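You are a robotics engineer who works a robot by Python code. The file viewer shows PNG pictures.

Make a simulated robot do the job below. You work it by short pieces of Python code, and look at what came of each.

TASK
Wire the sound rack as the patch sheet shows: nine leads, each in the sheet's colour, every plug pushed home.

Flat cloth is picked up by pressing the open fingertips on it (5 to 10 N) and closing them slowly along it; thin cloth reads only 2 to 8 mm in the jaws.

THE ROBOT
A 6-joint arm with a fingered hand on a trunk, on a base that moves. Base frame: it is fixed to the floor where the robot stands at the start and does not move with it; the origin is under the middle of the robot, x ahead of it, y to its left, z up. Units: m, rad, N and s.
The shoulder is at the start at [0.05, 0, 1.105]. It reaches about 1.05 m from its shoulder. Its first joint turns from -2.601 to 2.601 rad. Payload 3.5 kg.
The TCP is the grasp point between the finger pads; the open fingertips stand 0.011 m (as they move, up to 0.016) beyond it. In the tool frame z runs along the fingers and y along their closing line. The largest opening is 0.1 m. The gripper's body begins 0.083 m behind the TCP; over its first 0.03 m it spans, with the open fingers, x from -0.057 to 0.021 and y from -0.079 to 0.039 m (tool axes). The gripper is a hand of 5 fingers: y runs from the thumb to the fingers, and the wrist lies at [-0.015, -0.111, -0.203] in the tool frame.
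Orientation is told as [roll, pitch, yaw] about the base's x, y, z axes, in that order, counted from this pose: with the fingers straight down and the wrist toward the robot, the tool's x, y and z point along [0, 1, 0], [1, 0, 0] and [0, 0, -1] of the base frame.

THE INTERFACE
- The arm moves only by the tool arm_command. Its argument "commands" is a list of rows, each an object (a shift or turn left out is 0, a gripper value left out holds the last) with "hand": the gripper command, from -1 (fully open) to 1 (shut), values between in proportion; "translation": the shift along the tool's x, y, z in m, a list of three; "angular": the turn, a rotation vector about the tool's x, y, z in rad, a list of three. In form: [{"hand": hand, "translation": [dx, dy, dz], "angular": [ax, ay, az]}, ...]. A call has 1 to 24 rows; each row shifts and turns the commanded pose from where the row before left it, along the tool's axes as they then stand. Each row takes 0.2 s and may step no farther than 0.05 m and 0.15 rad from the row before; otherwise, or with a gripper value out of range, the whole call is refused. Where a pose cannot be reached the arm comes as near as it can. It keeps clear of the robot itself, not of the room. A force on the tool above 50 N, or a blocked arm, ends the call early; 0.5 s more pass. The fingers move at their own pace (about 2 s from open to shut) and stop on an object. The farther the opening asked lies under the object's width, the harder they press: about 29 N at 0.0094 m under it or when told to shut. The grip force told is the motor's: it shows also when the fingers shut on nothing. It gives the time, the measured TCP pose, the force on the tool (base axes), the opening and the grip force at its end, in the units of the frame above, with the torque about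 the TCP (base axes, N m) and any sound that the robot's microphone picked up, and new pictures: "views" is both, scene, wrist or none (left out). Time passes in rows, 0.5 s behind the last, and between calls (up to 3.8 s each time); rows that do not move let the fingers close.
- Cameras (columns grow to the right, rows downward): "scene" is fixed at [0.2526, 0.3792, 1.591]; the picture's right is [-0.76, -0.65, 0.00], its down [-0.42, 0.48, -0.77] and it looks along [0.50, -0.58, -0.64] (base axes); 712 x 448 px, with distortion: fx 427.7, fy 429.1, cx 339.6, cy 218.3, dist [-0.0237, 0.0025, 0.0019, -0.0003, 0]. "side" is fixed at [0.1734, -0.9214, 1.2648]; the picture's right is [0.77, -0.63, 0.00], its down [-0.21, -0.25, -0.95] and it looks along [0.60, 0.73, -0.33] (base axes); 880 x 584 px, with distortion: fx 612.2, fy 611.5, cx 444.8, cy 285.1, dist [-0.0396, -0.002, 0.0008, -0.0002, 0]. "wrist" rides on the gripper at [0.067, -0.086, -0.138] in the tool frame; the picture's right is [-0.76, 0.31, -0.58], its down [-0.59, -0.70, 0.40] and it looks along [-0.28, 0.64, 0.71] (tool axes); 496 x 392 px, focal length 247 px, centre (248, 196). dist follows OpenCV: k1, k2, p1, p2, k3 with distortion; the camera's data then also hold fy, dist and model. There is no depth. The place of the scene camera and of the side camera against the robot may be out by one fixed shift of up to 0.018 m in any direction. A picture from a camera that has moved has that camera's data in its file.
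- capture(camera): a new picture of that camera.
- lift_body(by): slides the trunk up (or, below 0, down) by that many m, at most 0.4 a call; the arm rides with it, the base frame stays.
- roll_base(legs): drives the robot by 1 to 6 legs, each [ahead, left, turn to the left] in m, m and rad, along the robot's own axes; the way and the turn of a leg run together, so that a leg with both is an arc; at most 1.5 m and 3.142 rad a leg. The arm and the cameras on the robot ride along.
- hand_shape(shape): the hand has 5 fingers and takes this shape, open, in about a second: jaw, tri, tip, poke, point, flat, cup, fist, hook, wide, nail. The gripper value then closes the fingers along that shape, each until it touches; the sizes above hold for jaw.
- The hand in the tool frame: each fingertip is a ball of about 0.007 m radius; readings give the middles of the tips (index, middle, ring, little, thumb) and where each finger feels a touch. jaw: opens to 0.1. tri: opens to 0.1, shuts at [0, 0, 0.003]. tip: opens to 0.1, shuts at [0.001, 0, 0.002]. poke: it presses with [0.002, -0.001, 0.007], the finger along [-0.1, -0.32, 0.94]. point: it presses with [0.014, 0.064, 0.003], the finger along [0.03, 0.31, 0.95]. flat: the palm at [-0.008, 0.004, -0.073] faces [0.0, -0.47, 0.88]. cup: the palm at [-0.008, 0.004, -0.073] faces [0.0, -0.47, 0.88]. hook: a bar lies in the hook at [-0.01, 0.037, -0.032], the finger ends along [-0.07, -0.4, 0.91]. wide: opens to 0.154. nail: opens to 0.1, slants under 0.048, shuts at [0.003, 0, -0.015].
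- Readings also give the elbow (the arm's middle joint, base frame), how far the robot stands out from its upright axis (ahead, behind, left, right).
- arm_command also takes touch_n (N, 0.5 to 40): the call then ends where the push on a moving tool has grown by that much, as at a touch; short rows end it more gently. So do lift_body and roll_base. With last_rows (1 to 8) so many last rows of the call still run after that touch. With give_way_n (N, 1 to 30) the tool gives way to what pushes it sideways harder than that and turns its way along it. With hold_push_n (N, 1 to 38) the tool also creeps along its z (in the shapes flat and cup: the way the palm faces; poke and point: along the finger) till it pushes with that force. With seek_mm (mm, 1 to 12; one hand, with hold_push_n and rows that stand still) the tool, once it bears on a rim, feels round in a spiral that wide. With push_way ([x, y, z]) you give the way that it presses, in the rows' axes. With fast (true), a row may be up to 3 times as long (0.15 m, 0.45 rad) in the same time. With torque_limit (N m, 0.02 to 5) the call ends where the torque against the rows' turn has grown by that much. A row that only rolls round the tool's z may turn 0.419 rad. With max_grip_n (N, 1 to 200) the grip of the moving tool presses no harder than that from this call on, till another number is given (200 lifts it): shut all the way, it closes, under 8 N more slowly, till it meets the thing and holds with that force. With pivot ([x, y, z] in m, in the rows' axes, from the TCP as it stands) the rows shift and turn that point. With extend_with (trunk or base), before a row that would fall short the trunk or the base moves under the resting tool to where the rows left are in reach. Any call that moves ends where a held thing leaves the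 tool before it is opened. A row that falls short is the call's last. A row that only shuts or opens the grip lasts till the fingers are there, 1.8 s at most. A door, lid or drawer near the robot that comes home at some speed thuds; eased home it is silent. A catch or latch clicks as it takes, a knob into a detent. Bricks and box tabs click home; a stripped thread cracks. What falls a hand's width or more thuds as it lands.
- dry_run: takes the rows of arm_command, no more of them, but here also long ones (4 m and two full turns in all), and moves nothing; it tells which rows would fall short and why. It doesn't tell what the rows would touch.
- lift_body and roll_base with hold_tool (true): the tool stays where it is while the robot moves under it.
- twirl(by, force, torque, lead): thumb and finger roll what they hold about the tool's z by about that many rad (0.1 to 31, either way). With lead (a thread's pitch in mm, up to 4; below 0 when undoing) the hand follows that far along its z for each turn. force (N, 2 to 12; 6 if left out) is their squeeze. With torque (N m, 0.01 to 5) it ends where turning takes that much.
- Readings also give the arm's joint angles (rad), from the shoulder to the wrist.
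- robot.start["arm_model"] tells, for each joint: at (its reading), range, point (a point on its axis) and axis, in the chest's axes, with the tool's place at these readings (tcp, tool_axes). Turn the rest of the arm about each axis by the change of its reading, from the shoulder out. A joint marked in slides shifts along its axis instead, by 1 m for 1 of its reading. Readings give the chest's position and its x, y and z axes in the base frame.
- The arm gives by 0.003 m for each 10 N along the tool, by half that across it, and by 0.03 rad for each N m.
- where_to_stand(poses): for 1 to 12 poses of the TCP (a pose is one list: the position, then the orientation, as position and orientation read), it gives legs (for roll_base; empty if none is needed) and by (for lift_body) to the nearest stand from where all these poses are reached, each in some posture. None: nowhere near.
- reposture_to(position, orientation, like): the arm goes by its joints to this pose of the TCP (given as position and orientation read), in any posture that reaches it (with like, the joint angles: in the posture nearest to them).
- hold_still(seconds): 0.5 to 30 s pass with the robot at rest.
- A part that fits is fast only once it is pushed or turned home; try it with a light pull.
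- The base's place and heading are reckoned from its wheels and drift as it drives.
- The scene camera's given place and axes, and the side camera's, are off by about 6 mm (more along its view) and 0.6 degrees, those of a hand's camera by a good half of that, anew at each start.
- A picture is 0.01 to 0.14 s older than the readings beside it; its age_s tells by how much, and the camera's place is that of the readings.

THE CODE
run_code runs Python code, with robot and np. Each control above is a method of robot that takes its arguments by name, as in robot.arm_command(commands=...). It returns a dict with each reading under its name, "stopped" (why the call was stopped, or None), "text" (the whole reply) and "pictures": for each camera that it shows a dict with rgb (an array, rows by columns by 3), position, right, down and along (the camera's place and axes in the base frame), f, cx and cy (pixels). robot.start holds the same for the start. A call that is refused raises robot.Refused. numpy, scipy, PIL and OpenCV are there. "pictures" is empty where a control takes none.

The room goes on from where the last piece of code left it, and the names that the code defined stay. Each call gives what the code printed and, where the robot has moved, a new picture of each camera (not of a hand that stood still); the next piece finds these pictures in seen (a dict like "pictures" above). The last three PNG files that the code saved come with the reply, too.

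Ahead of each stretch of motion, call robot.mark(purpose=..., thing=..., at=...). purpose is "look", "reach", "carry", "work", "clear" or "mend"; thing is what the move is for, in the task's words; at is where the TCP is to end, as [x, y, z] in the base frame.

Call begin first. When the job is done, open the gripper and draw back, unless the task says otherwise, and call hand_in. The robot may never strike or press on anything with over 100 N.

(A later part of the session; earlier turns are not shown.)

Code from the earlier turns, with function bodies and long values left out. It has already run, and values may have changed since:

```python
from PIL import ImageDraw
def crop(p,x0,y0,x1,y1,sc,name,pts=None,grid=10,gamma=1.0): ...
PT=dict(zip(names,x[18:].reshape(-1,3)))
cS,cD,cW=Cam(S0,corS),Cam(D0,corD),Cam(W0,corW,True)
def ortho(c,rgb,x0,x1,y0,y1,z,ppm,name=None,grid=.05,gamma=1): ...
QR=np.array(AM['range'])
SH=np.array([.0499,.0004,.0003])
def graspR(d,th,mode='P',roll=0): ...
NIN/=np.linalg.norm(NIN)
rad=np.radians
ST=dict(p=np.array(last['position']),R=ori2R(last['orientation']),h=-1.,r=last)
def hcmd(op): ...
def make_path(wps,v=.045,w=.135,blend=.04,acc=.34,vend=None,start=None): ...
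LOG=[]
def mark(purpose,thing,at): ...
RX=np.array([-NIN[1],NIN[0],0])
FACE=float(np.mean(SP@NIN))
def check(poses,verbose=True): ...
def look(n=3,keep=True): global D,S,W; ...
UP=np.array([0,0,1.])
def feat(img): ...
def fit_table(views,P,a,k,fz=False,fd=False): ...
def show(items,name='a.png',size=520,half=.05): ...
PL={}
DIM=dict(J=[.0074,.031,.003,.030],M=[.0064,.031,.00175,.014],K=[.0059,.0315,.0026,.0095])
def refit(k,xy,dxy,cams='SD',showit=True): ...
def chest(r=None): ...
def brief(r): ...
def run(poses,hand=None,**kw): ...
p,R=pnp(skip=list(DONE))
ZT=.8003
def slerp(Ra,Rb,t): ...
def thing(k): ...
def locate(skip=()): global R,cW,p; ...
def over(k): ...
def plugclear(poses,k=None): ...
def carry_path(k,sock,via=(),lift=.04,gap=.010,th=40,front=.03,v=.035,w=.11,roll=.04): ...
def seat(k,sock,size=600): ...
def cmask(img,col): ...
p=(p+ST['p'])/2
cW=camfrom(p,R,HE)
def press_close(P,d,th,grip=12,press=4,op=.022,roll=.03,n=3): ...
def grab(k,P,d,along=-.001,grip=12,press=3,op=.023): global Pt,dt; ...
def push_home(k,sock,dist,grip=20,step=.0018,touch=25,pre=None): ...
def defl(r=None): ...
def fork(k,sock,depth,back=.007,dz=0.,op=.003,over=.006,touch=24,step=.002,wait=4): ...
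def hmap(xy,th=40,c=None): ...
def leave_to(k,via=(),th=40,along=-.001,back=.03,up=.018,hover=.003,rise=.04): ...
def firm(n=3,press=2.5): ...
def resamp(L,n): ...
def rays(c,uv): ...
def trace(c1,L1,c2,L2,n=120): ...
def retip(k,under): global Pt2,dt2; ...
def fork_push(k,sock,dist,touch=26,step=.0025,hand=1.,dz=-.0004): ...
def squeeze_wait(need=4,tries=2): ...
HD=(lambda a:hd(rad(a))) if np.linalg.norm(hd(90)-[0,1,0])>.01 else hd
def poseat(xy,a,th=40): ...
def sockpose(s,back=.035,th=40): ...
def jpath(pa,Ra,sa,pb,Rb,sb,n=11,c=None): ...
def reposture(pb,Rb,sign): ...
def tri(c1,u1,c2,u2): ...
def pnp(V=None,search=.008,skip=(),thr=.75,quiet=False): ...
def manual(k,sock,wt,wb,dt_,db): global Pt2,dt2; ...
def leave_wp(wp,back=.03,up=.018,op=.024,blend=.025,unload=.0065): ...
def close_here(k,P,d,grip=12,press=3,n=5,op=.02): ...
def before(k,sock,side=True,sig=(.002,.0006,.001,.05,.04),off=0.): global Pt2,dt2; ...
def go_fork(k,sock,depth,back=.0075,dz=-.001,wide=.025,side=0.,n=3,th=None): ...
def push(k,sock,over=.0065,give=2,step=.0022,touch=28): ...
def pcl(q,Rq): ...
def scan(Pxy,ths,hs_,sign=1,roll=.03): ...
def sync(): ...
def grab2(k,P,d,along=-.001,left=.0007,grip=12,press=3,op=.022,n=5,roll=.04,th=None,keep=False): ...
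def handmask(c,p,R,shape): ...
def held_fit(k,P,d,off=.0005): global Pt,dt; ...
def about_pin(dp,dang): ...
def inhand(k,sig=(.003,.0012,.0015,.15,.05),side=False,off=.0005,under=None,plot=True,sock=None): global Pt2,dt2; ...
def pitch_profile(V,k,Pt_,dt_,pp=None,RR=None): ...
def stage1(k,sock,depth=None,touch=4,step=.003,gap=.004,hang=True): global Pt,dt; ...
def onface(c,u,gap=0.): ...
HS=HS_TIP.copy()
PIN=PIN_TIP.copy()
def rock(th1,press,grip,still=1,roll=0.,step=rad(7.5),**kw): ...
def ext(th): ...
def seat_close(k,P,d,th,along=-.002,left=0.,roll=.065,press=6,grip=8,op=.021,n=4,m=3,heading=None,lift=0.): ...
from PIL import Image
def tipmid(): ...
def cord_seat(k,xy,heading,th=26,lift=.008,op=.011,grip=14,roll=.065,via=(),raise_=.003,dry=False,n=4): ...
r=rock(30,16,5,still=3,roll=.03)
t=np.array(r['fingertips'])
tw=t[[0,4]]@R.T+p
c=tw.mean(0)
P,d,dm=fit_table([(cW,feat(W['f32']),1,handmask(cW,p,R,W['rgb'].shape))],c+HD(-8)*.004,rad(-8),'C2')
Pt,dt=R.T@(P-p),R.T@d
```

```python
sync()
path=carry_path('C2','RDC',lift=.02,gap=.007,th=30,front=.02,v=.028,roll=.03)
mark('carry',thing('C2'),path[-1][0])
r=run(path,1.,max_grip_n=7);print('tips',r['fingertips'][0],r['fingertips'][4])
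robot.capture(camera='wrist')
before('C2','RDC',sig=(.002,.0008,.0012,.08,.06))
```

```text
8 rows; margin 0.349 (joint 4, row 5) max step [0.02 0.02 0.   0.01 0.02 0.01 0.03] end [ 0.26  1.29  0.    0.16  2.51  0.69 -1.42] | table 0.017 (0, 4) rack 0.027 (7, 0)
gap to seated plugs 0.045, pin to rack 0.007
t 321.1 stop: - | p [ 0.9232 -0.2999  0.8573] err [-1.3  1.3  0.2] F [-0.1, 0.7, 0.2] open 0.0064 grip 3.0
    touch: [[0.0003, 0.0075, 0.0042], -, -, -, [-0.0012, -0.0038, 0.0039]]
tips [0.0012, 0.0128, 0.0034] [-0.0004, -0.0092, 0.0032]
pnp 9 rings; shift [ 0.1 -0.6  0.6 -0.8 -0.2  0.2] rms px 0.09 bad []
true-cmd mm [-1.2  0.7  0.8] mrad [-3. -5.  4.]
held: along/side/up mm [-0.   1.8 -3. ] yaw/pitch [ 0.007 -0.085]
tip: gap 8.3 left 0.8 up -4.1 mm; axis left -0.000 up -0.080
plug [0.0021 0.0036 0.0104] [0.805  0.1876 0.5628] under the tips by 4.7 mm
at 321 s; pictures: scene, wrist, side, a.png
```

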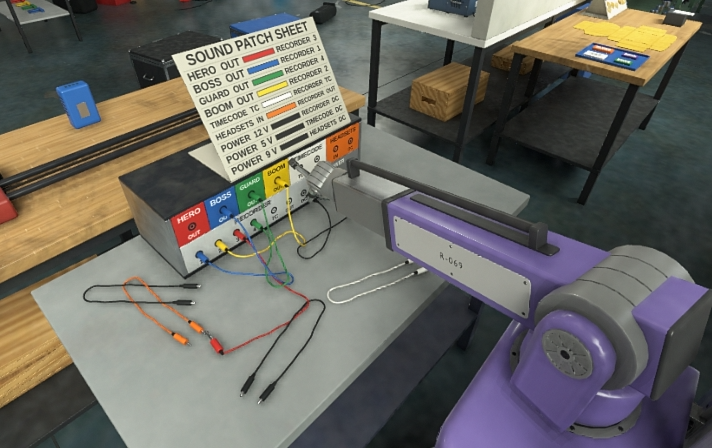

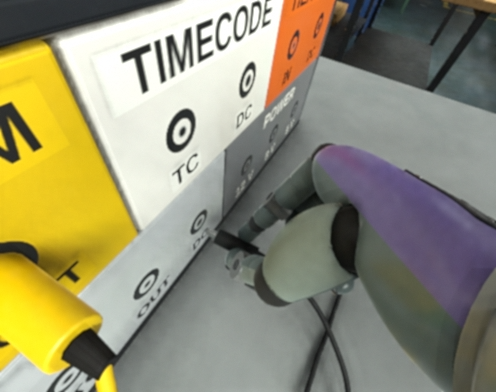

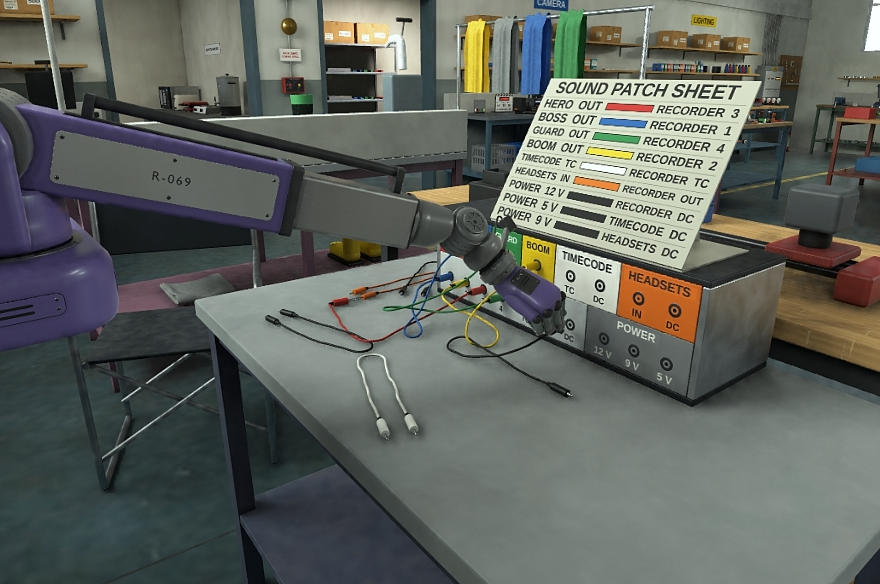

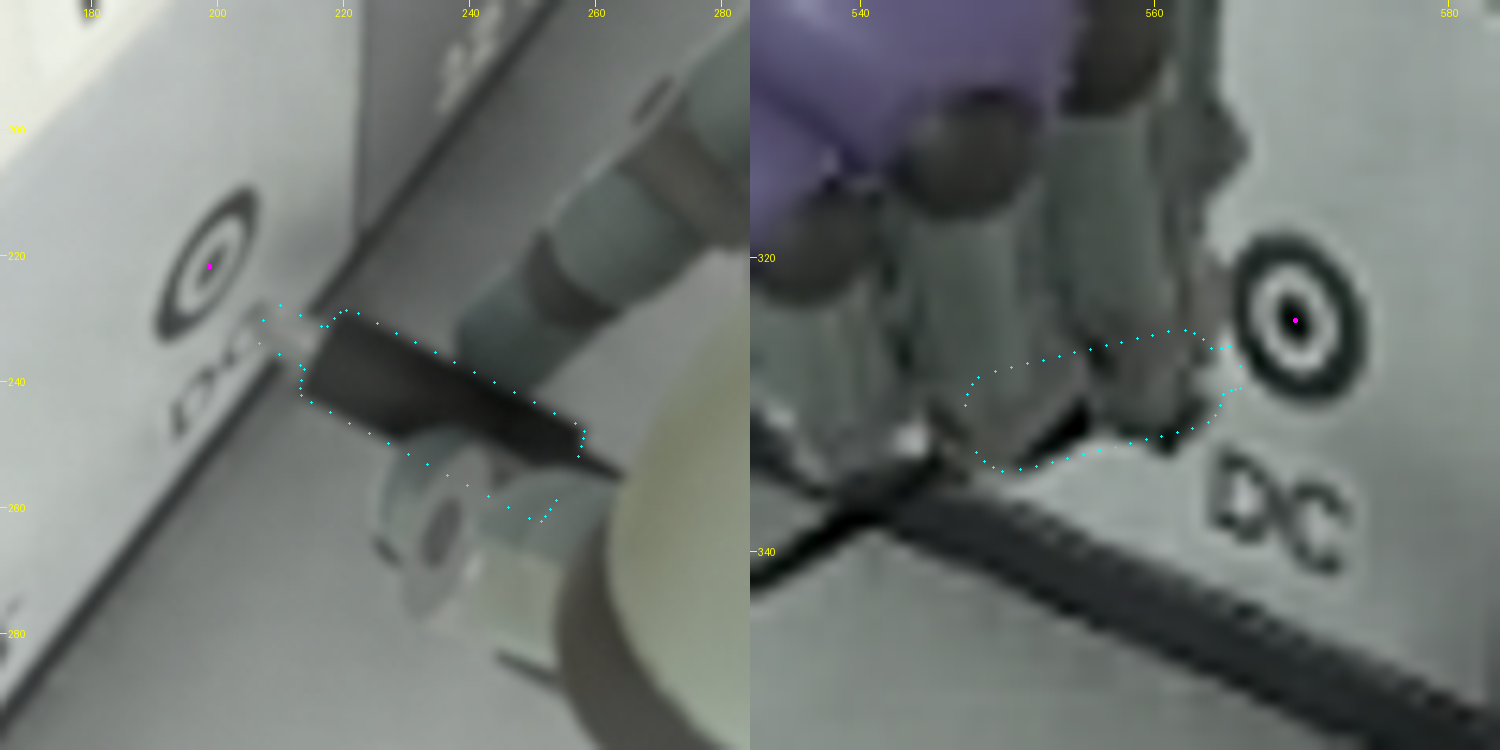

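```python
dep=stage1('C2','RDC',depth=.0075,touch=2.2,step=.003,gap=.003)
print(dep)
seat('C2','RDC',size=750)
```

```text
1 rows; margin 0.400 (joint 4, row 0) max step [0.   0.01 0.   0.01 0.05 0.07 0.08] end [ 0.27  1.28  0.    0.16  2.46  0.62 -1.33] | table 0.064 (0, 4) rack 0.012 (0, 0)
t 322.8 stop: stopped in row 6: the force on the tool changed by as much as was asked; th | p [ 0.9331 -0.3016  0.8609] err [-6.4  1.   2.4] F [-0.4, 0.7, 0.4] open 0.0001 grip 4.3
tips [0.0018, 0.0083, 0.0027] [0.0019, -0.0043, 0.0019]
pnp 8 rings; shift [-0.4 -1.2 -1.2 -1.2 -1.  -1.3] rms px 0.08 bad []
true-cmd mm [-0.3 -0.4  1.2] mrad [ 1. -4.  4.]
tip: gap -1.9 left -1.0 up 0.4 mm; axis left 0.000 up -0.001
0.0019265919037920046
fingertip back/left/up from the socket [27.  -6.6  6.4]
fingertip back/left/up from the socket [29.8  5.7  7.3]
at 323 s; pictures: scene, wrist, side, a.png
```

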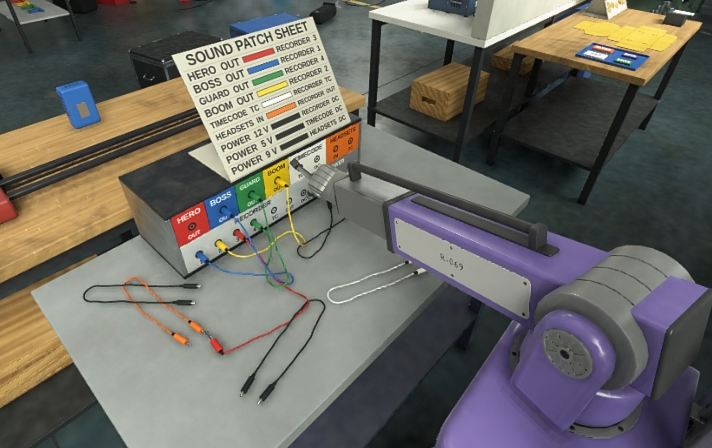

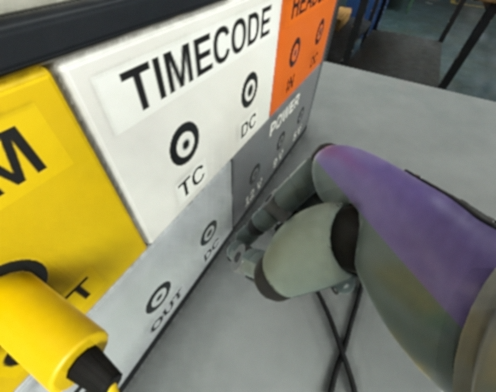

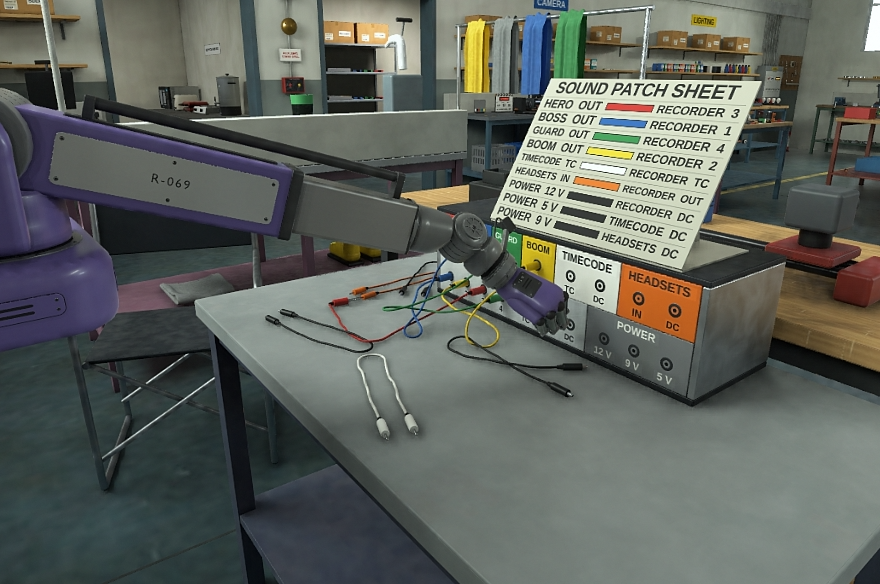

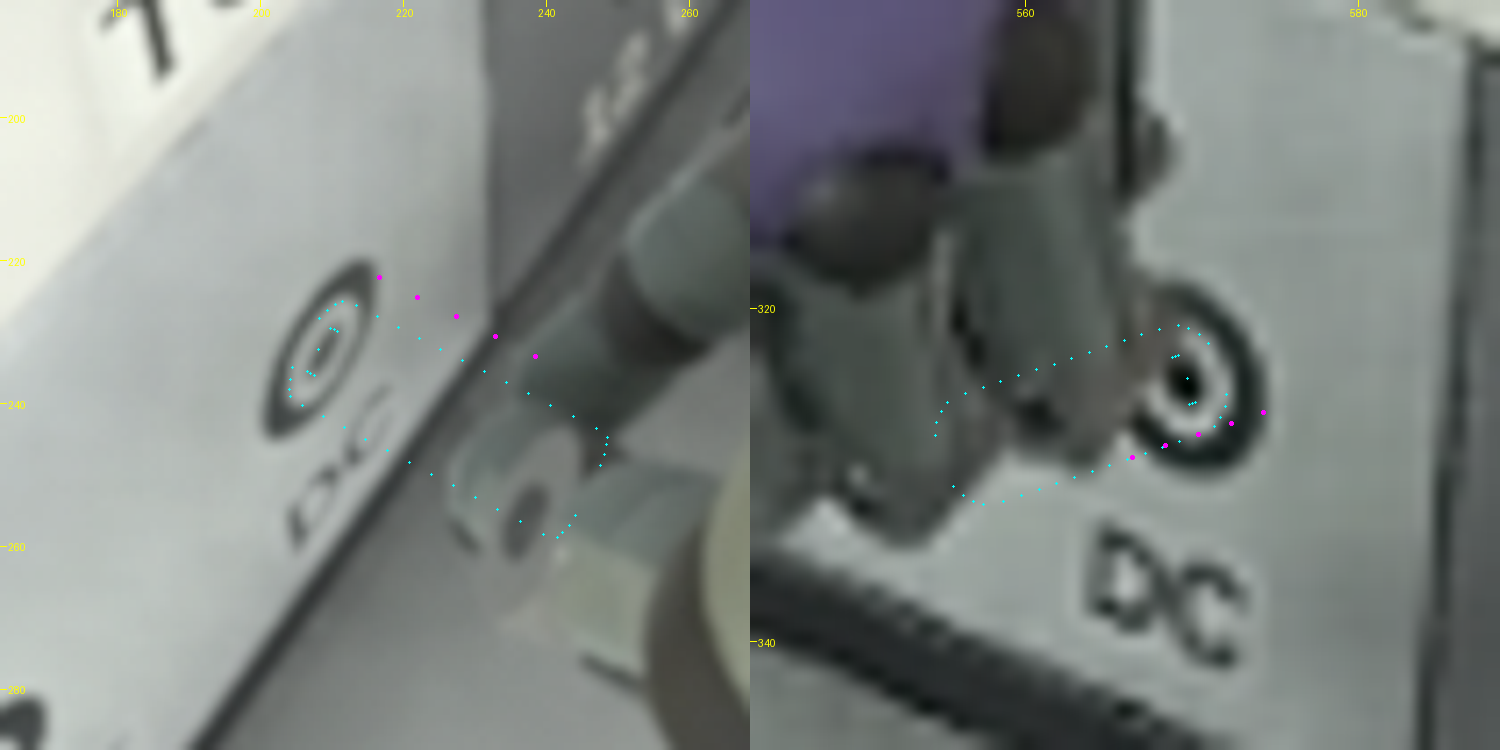

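```python
look()
cc=p+R@np.array([.067,-.086,-.138]);print(cD.proj(cc),cS.proj(cc))
def zoom(c,im,P,half,size=700,pts=()):
    u=c.proj(P);x0,y0=int(u[0]-half),int(u[1]-half);n=2*half;sc=size/n
    I=crop(im,x0,y0,x0+n,y0+n,sc,None,grid=10,gamma=.7).resize((size,size));dr=ImageDraw.Draw(I)
    for q in pts:
        q=c.proj(q);X=(q[0]-x0+.5)*sc;Y=(q[1]-y0+.5)*sc;dr.ellipse([X-2,Y-2,X+2,Y+2],fill=(255,0,255))
    return np.array(I)
Image.fromarray(np.hstack([zoom(cD,D['rgb'],cc,35,pts=[cc]),zoom(cS,S['rgb'],cc,25,pts=[cc])])).save('a.png')
I1=crop(D['rgb'],660,230,740,300,9,None,grid=10,gamma=.7);I2=crop(D['rgb'],460,190,540,260,9,None,grid=10,gamma=.7)
Image.fromarray(np.hstack([np.array(I2),np.array(I1)])).save('b.png')
```

```text
[512.6194 232.5094] [296.1542 165.4078]
at 323 s; pictures: a.png, b.png
```

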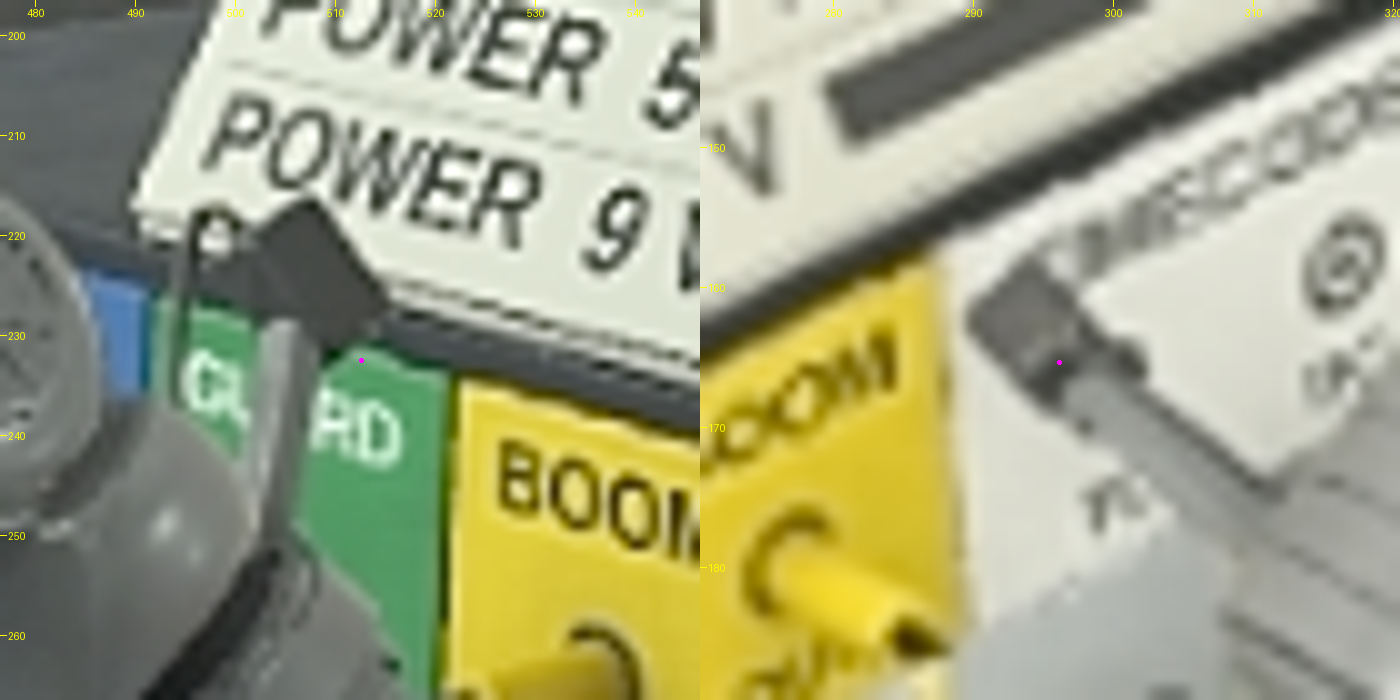

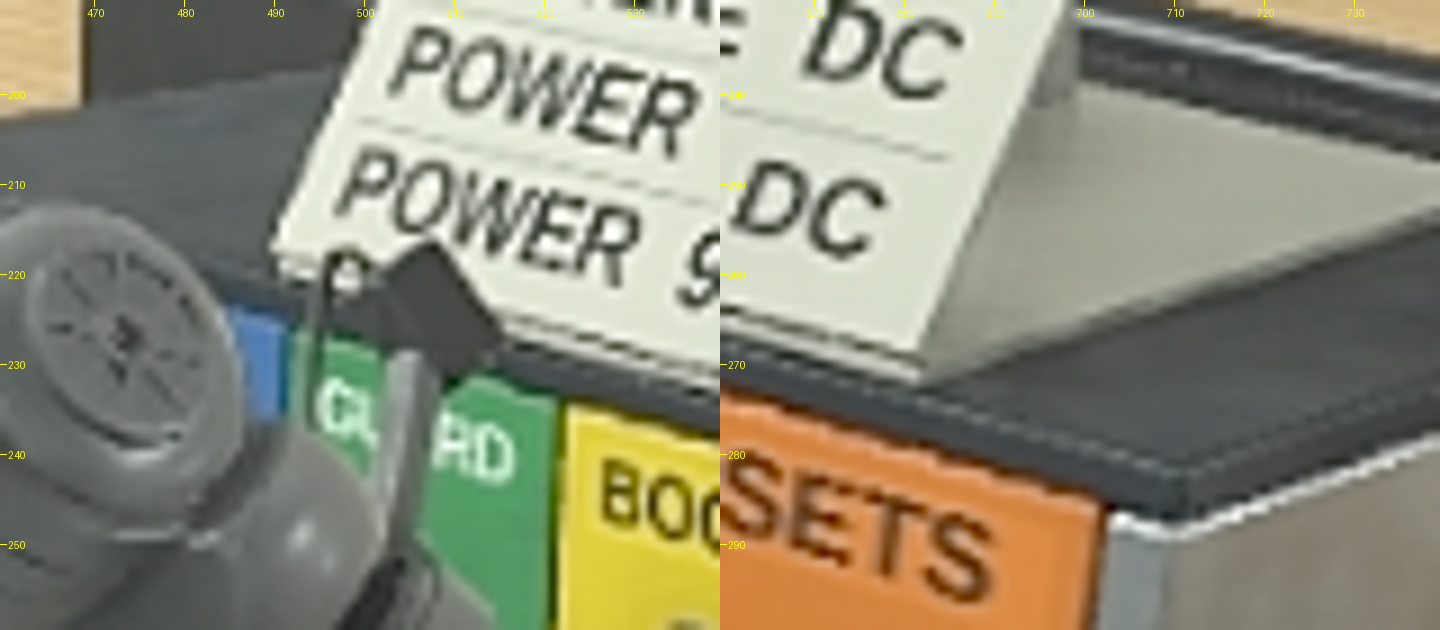

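```python
def ontab(c,u,h=.006):
    a=rays(c,[u])[0];return c.t+a*(ZT+h-c.t[2])/a[2]
a,b=ontab(cD,(560,367)),ontab(cD,(583,368));print(a,b)
a1,b1=ontab(cD,(549,385)),ontab(cD,(571,395));print(a1,b1)
it=refit('C2',(a+b)[:2]/2,(b-a)[:2],'D')+refit('C1',(a1+b1)[:2]/2,(b1-a1)[:2],'D')
show(it)
crop(D['rgb'],420,280,620,420,7,'b.png',grid=20,gamma=.8);
```

```text
[ 0.8953 -0.3459  0.8063] [ 0.922  -0.3727  0.8063]
[ 0.8334 -0.3763  0.8063] [ 0.8351 -0.419   0.8063]
C2 [ 0.9118 -0.3575  0.8062] [ 0.7719 -0.6358  0.    ]
C1 [ 0.8365 -0.3952  0.8062] [-0.0599 -0.9982  0.    ]
at 323 s; pictures: a.png, b.png
```

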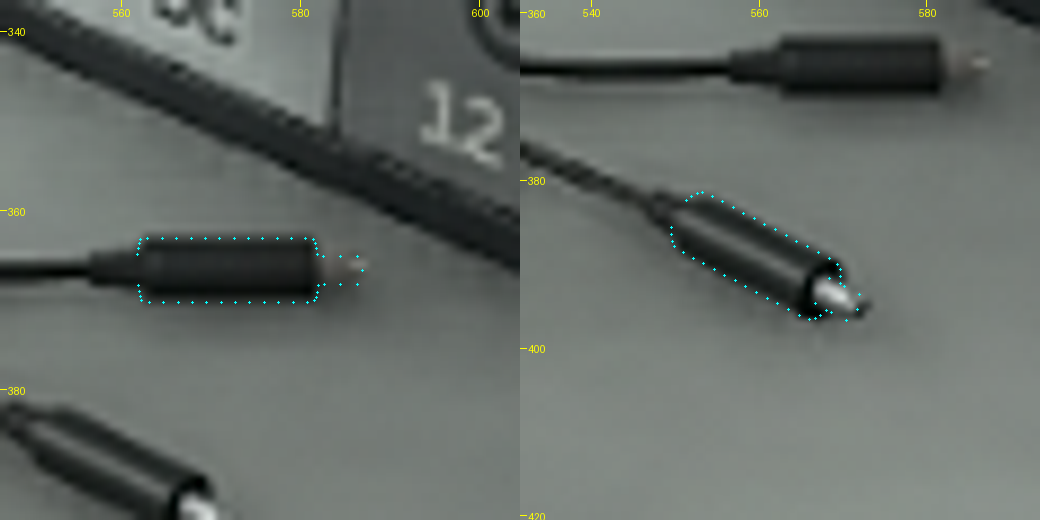

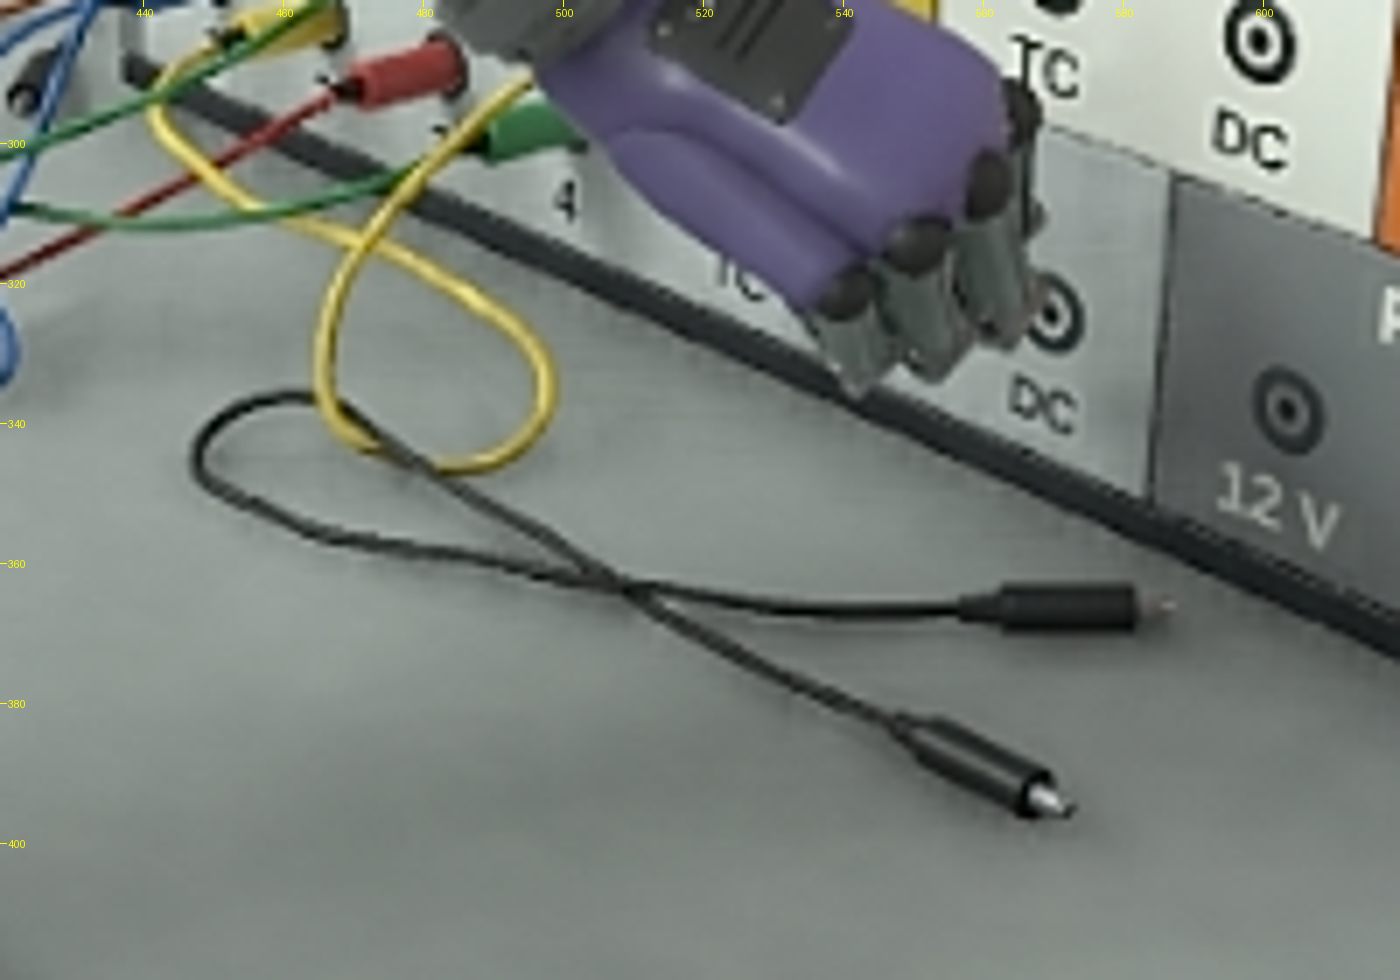

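```python
HS[16]=[.0706,-.094,-.147,.016]
def clear(p,R):
    C=HS[:,:3]@R.T+p; r=HS[:,3]
    c,_=chest(); w=C[-1]; sh=c+SH; u=(sh-w)/np.linalg.norm(sh-w)
    C=np.vstack([C,w+u*.07,w+u*.15]); r=np.r_[r,.07,.075]
    tab=C[:,2]-r-ZT
    a=C@NIN-FACE; b=C@RX-PT['HERO']@RX; z=C[:,2]
    dv=np.stack([np.maximum(np.maximum(-a,a-.22),0),np.maximum(np.maximum(b-.056,-.60-b),0),np.maximum(z-.995,0)],1)
    rack=np.linalg.norm(dv,axis=1)-r
    t=np.clip(((a-.002)*.47+(z-.997)*.88),0,.30)
    dv=np.stack([a-.002-.47*t,np.maximum(np.maximum(b+.14,-.555-b),0),z-.997-.88*t],1)
    rack=np.minimum(rack,np.linalg.norm(dv,axis=1)-r)
    return tab,rack
P,d=PL['C2'];scan(P-d*.005,[20,25,30,35,40,45],[-40,-35,-30,-25,-20,-15],1,.05)
P,d=PL['C1'];scan(P-d*.005,[20,25,30,35,40,45],[-93,-80,-70,-60,-50],1,.05)
print(QR)
Image.fromarray(np.hstack([np.array(ortho(cD,D['rgb'],.72,.98,-.45,-.12,ZT+.002,2400,gamma=.8)),np.array(ortho(cS,S['rgb'],.72,.98,-.45,-.12,ZT+.002,2400,gamma=.8))])).save('a.png')
```

```text
-40               -35               -30               -25               -20               -15
 20     0.29/3  -16  13   0.34/3  -16  18   0.39/3  -15  23   0.43/4   -8  30   0.43/4   -2  38   0.42/4    5  47
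 25     0.34/3  -14  10   0.40/3   -8  17   0.45/3   -2  26   0.48/4    5  35   0.47/4   12  44   0.46/4   19  47
 30     0.39/3   -3  11   0.45/3    4  20   0.51/3   11  30   0.53/4   18  41   0.53/4   26  45   0.51/4   33  45
 35     0.44/3    8  15   0.50/3   16  26   0.56/3   24  37   0.57/1   32  41   0.57/1   39  42   0.56/1   42  45
 40     0.47/3   20  22   0.54/3   28  33   0.56/1   36  35   0.55/1   38  38   0.54/1   40  42   0.54/1   42  47
 45     0.50/3   31  26   0.54/1   35  28   0.53/1   37  32   0.53/1   38  37   0.52/1   40  44   0.51/1   42  51
                   -93               -80               -70               -60               -50
 20     0.00/3  -25  60   0.13/3   -4  44   0.24/3   15  37   0.35/3   27  40   0.40/4   34  50
 25     0.01/3  -27  42   0.16/3   -2  27   0.27/3   20  24   0.39/3   35  32   0.45/4   44  47
 30     0.02/3  -28  24   0.18/3    1  10   0.30/3   26  12   0.43/3   43  26   0.51/4   54  47
 35     0.02/3  -28   6   0.19/3    4  -7   0.32/3   31   2   0.46/3   51  23   0.57/1   64  49
 40     0.01/3  -29 -12   0.19/3    6 -23   0.34/3   35  -4   0.49/3   58  24   0.55/1   73  54
 45     0.00/3  -30 -29   0.19/3    8 -35   0.35/3   39  -5   0.50/3   65  27   0.53/1   82  59
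[[-2.5656  2.5656]
 [ 0.6632  2.4085]
 [ 0.      0.    ]
 [ 0.      0.3316]
 [-2.8623  2.8623]
 [-2.0071  2.0071]
 [-3.002   3.002 ]]
at 323 s; pictures: a.png
```

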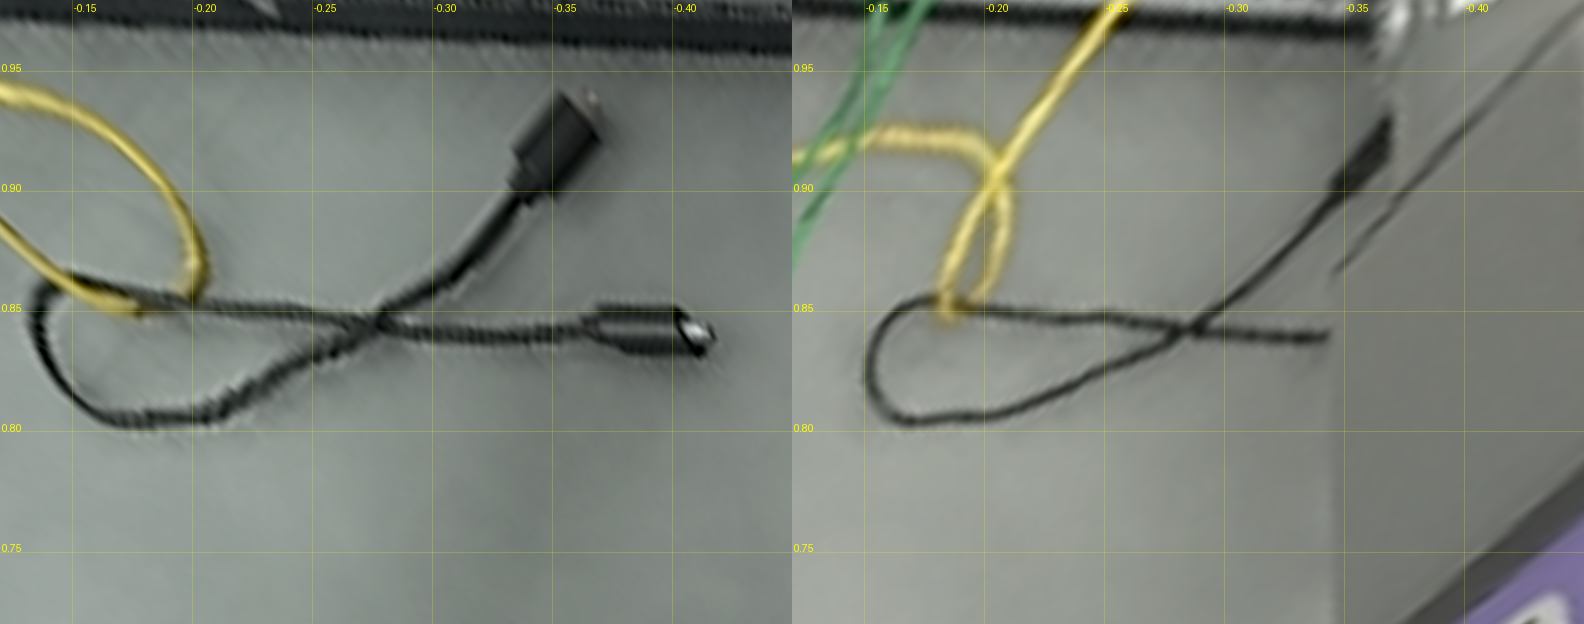

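```python
sync()
P,d=PL['C2'];Rg=graspR(HD(-30),rad(31),roll=.05);pg=P-d*.004-Rg@PIN;pg[2]=ZT+.0095-(Rg@PIN)[2]
path=make_path([(ST['p']-NIN*.022+[0,-.015,-.002],slerp(ST['R'],Rg,.3)),(pg+[0,0,.025],Rg),(pg+[0,0,.004],Rg)],blend=.02,acc=.25,v=.03)
check(path);plugclear(path)
mark('mend',thing('C2'),path[-1][0])
r=run(path,hcmd(.022));ST['h']=hcmd(.022)
robot.capture(camera='wrist');P,d=over('C2');print(P,d)
```

```text
9 rows; margin 0.416 (joint 4, row 0) max step [0.01 0.02 0.   0.02 0.04 0.1  0.11] end [ 0.23  1.26  0.    0.23  2.32  1.12 -0.76] | table 0.024 (8, 4) rack 0.013 (7, 16)
gap to seated plugs 0.034, pin to rack 9.000
t 325.9 stop: - | p [ 0.907  -0.3539  0.8187] err [-0.1  0.4  1.9] F [-0.2, 0.3, 0.1] open 0.0269 grip 0.1
pnp 3 rings; shift [-0.2  0.2 -0.3  0.4 -0.1 -0.5] rms px 0.04 bad []
true-cmd mm [-0.3  0.6  1.6] mrad [-3. -1.  0.]
planned plug from pinch along/left/up mm [ 4.6 -0.3 -9.3] turn -0.0
seen plug from pinch along/left/up mm [ 4.3 -0.1 -9.3] turn 0.036
[ 0.9117 -0.3572  0.8062] [ 0.7941 -0.6077  0.    ]
at 326 s; pictures: scene, wrist, side, a.png
```

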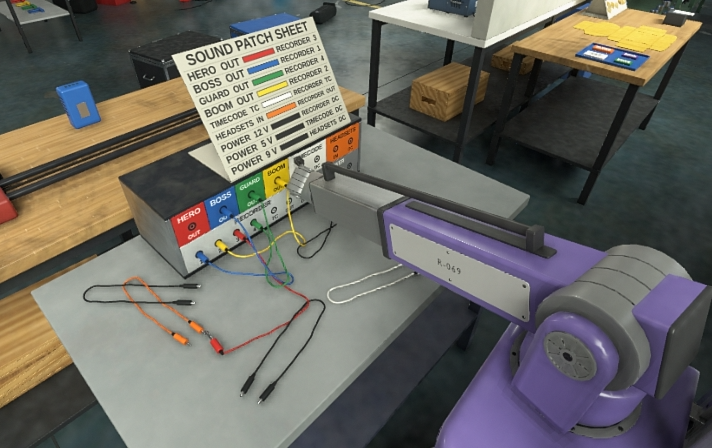

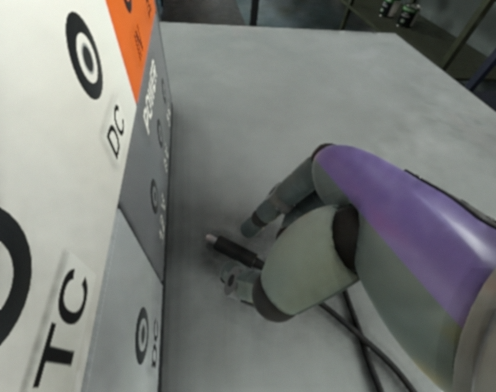

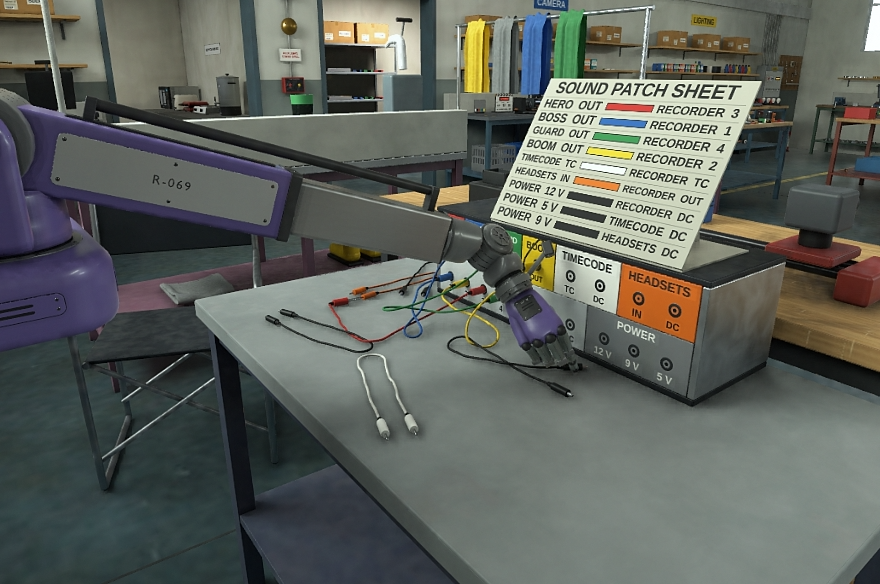

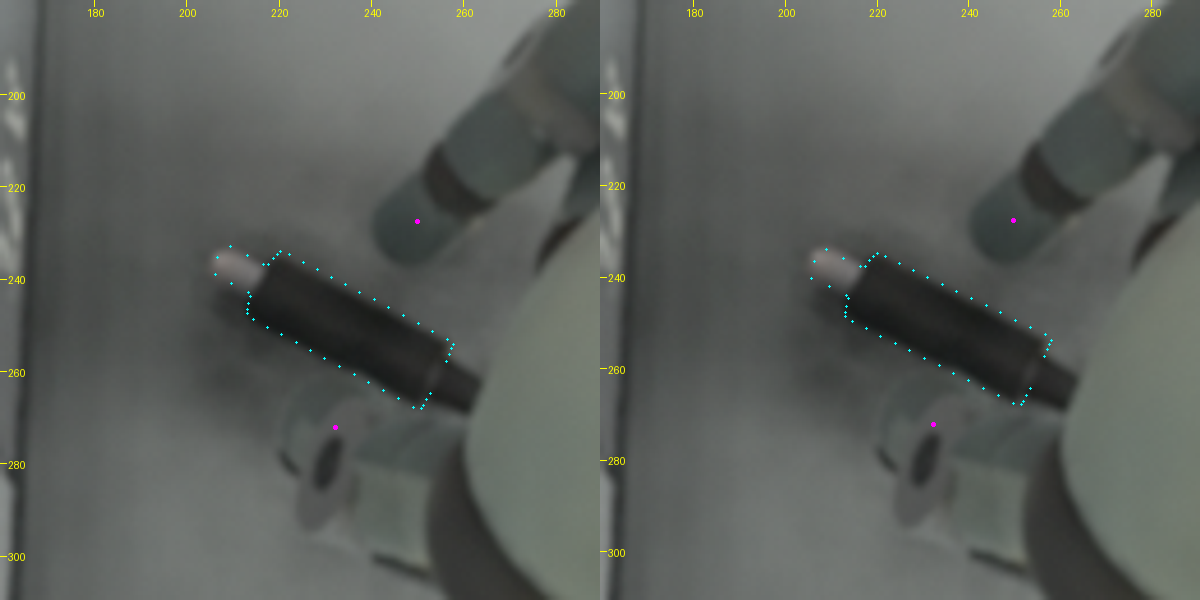

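```python
grab2('C2',P,d,along=-.002,left=.0007,grip=7,press=3.5,op=.021,n=4,keep=True)
Image.fromarray(np.hstack([np.array(ortho(cD,D['rgb'],.78,.94,-.43,-.23,ZT+.002,3600,gamma=.8,grid=.02)),np.array(ortho(cW,W['rgb'],.78,.94,-.43,-.23,ZT+.002,3600,gamma=.8,grid=.02))])).save('b.png')
```

```text
t 329.6 stop: - | p [ 0.9089 -0.3541  0.8132] err [-0.   0.6 -3.1] F [-0.3, -0.5, 5.5] open 0.0061 grip 7.3
    mean force: [-0.01, 0.03, 1.88]
    touch: [[0.0011, 0.0095, 0.0053], -, -, -, [-0.001, -0.002, 0.0046]]
tips [0.0005, 0.0139, 0.003] [0.0012, -0.0073, 0.0026]
pnp 4 rings; shift [-0.5 -1.   0.3  0.1  0.   0.1] rms px 0.04 bad []
true-cmd mm [-0.5 -0.4 -2.8] mrad [-1. -1.  0.]
in hand [0.0002 0.0045 0.0084] [0.8528 0.1155 0.5094] under the tips by 5.2 mm
tips along from centre [-0.0014, -0.0035]
at 330 s; pictures: scene, wrist, side, a.png, b.png
```

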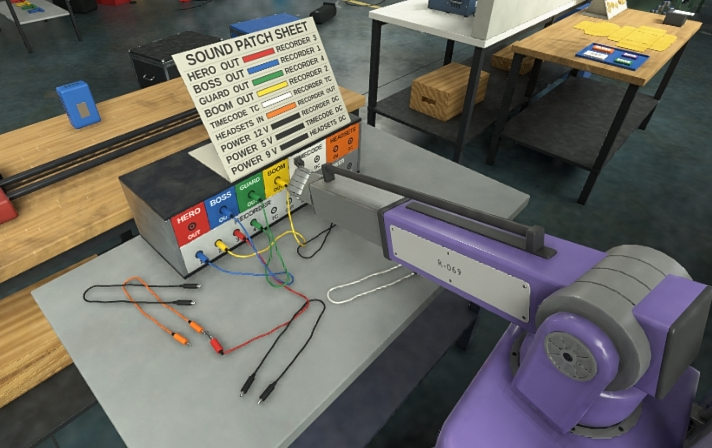

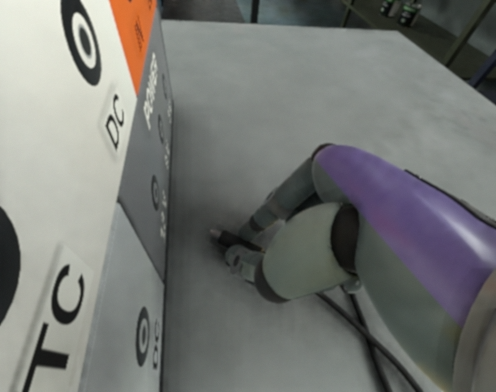

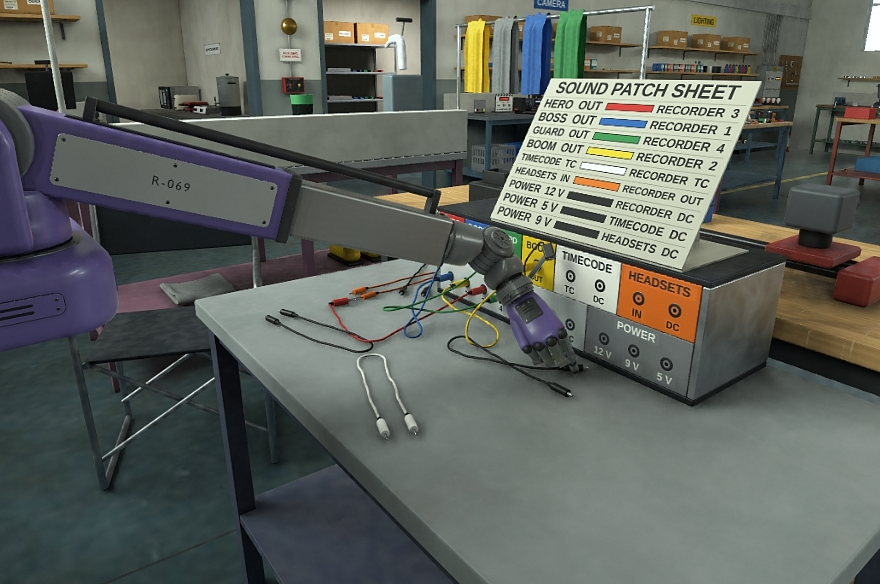

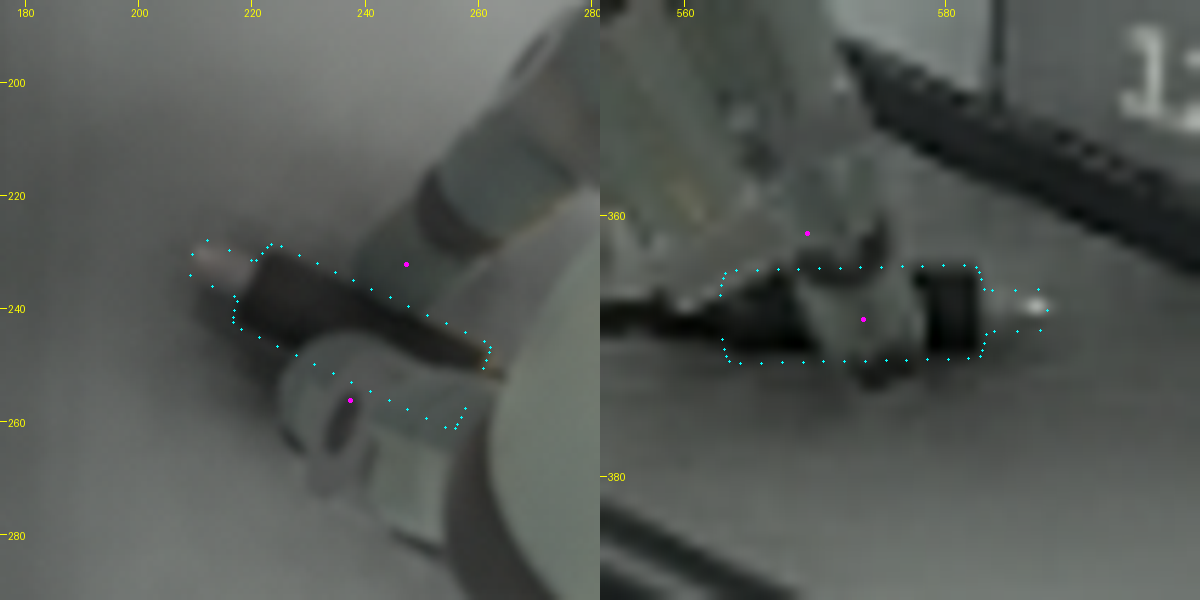

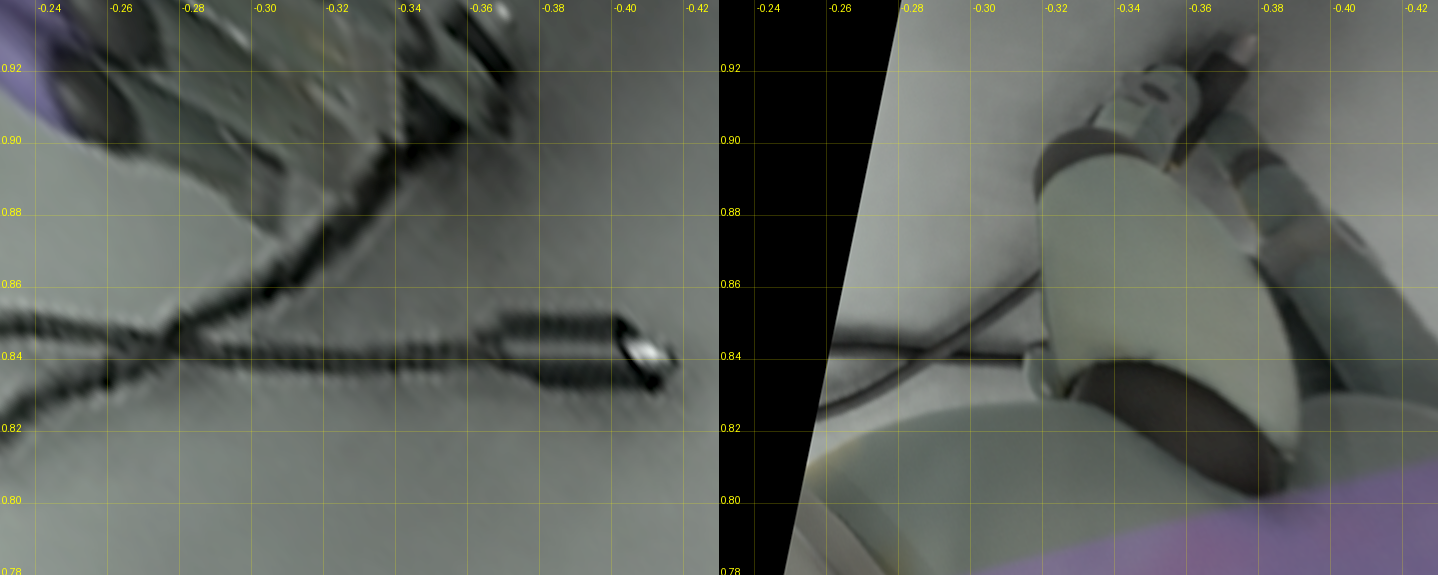

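```python
sync();pv=tipmid();dz=ZT+ext(rad(31))-(p+R@pv)[2];print(dz)
q=p+UP*(dz-.0003);mark('reach',thing('C2'),q)
r=run([(q,ST['R'])]*5,[hcmd(.012)]*3+[1.]*2,hold_push_n=4,push_way=[float(v) for v in R.T@[0,0,-1.]],max_grip_n=7);ST['h']=1.
robot.capture(camera='wrist');locate();sync();print('tips height',(p+R@tipmid())[2]-ZT,r['fingertips'][0],r['fingertips'][4])
if (p+R@tipmid())[2]-ZT<.0098 and r['finger_force']>2.5:
    r=cord_seat('C2',[.8495,-.335],0,th=28,roll=.05)
    t=np.array(r['fingertips']);tw=t[[0,4]]@R.T+p;print(tw);c=tw.mean(0)
    show([(cW,W['rgb'],c+HD(-7)*.002-UP*.001,HD(-7)*.99-UP*.13,DIM['K'],tw),(cD,D['rgb'],c+HD(-7)*.002-UP*.001,HD(-7)*.99-UP*.13,DIM['K'],tw)],size=750,half=.04)
    Image.fromarray(np.hstack([np.array(ortho(cD,D['rgb'],.78,.94,-.43,-.23,ZT+.002,3600,gamma=.8,grid=.02)),np.array(ortho(cW,W['rgb'],.78,.94,-.43,-.23,ZT+.002,3600,gamma=.8,grid=.02))])).save('b.png')
```

```text
-0.0020810729642921633
t 331.9 stop: - | p [ 0.9073 -0.3536  0.8113] err [-1.1  1.5  0.2] F [0.0, 1.6, 4.7] open 0.0126 grip 7.0
    mean force: [0.52, 0.29, 2.49]
    touch: [[0.0016, 0.0103, 0.0052], -, -, -, [0.0002, -0.0005, 0.0045]]
pnp 4 rings; shift [ 0.4 -1.3  0.8 -0.   0.2 -0.4] rms px 0.07 bad []
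true-cmd mm [-0.7  0.2  1. ] mrad [-1. -1. -1.]
tips height 0.009414565774549799 [0.0006, 0.0151, 0.0032] [0.0011, -0.005, 0.0029]
17 rows; margin 0.419 (joint 4, row 10) max step [0.02 0.01 0.   0.02 0.03 0.08 0.09] end [ 0.32  1.21  0.    0.13  2.44  0.71 -1.29] | table 0.020 (10, 4) rack 0.012 (0, 16)
gap to seated plugs 0.032, pin to rack 0.031
t 334.2 stop: - | p [ 0.8479 -0.3294  0.8161] err [0.7 0.7 1.4] F [0.3, 0.7, 0.4] open 0.0126 grip 7.6
    touch: [[-0.0008, 0.0114, 0.0045], -, -, -, [-0.0006, -0.0007, 0.0038]]
t 336.1 stop: - | p [ 0.8482 -0.3299  0.8138] err [0.8 0.2 1.8] F [-0.1, 0.2, 3.0] open 0.0124 grip 14.4
    mean force: [0.35, 0.24, 3.82]
    touch: [[0.0009, 0.0104, 0.004], -, -, -, [0.0004, -0.0006, 0.0044]]
tips [0.0007, 0.0134, 0.0025] [0.0029, -0.0061, 0.0031]
pnp 3 rings; shift [-0.6 -0.  -0.2 -0.3 -0.  -0.6] rms px 0.03 bad []
true-cmd mm [0.2 0.2 1.6] mrad [-1.  1. -5.]
[[ 0.8493 -0.3432  0.8111]
 [ 0.8516 -0.3238  0.8125]]
at 336 s; pictures: scene, wrist, side, a.png, b.png
```

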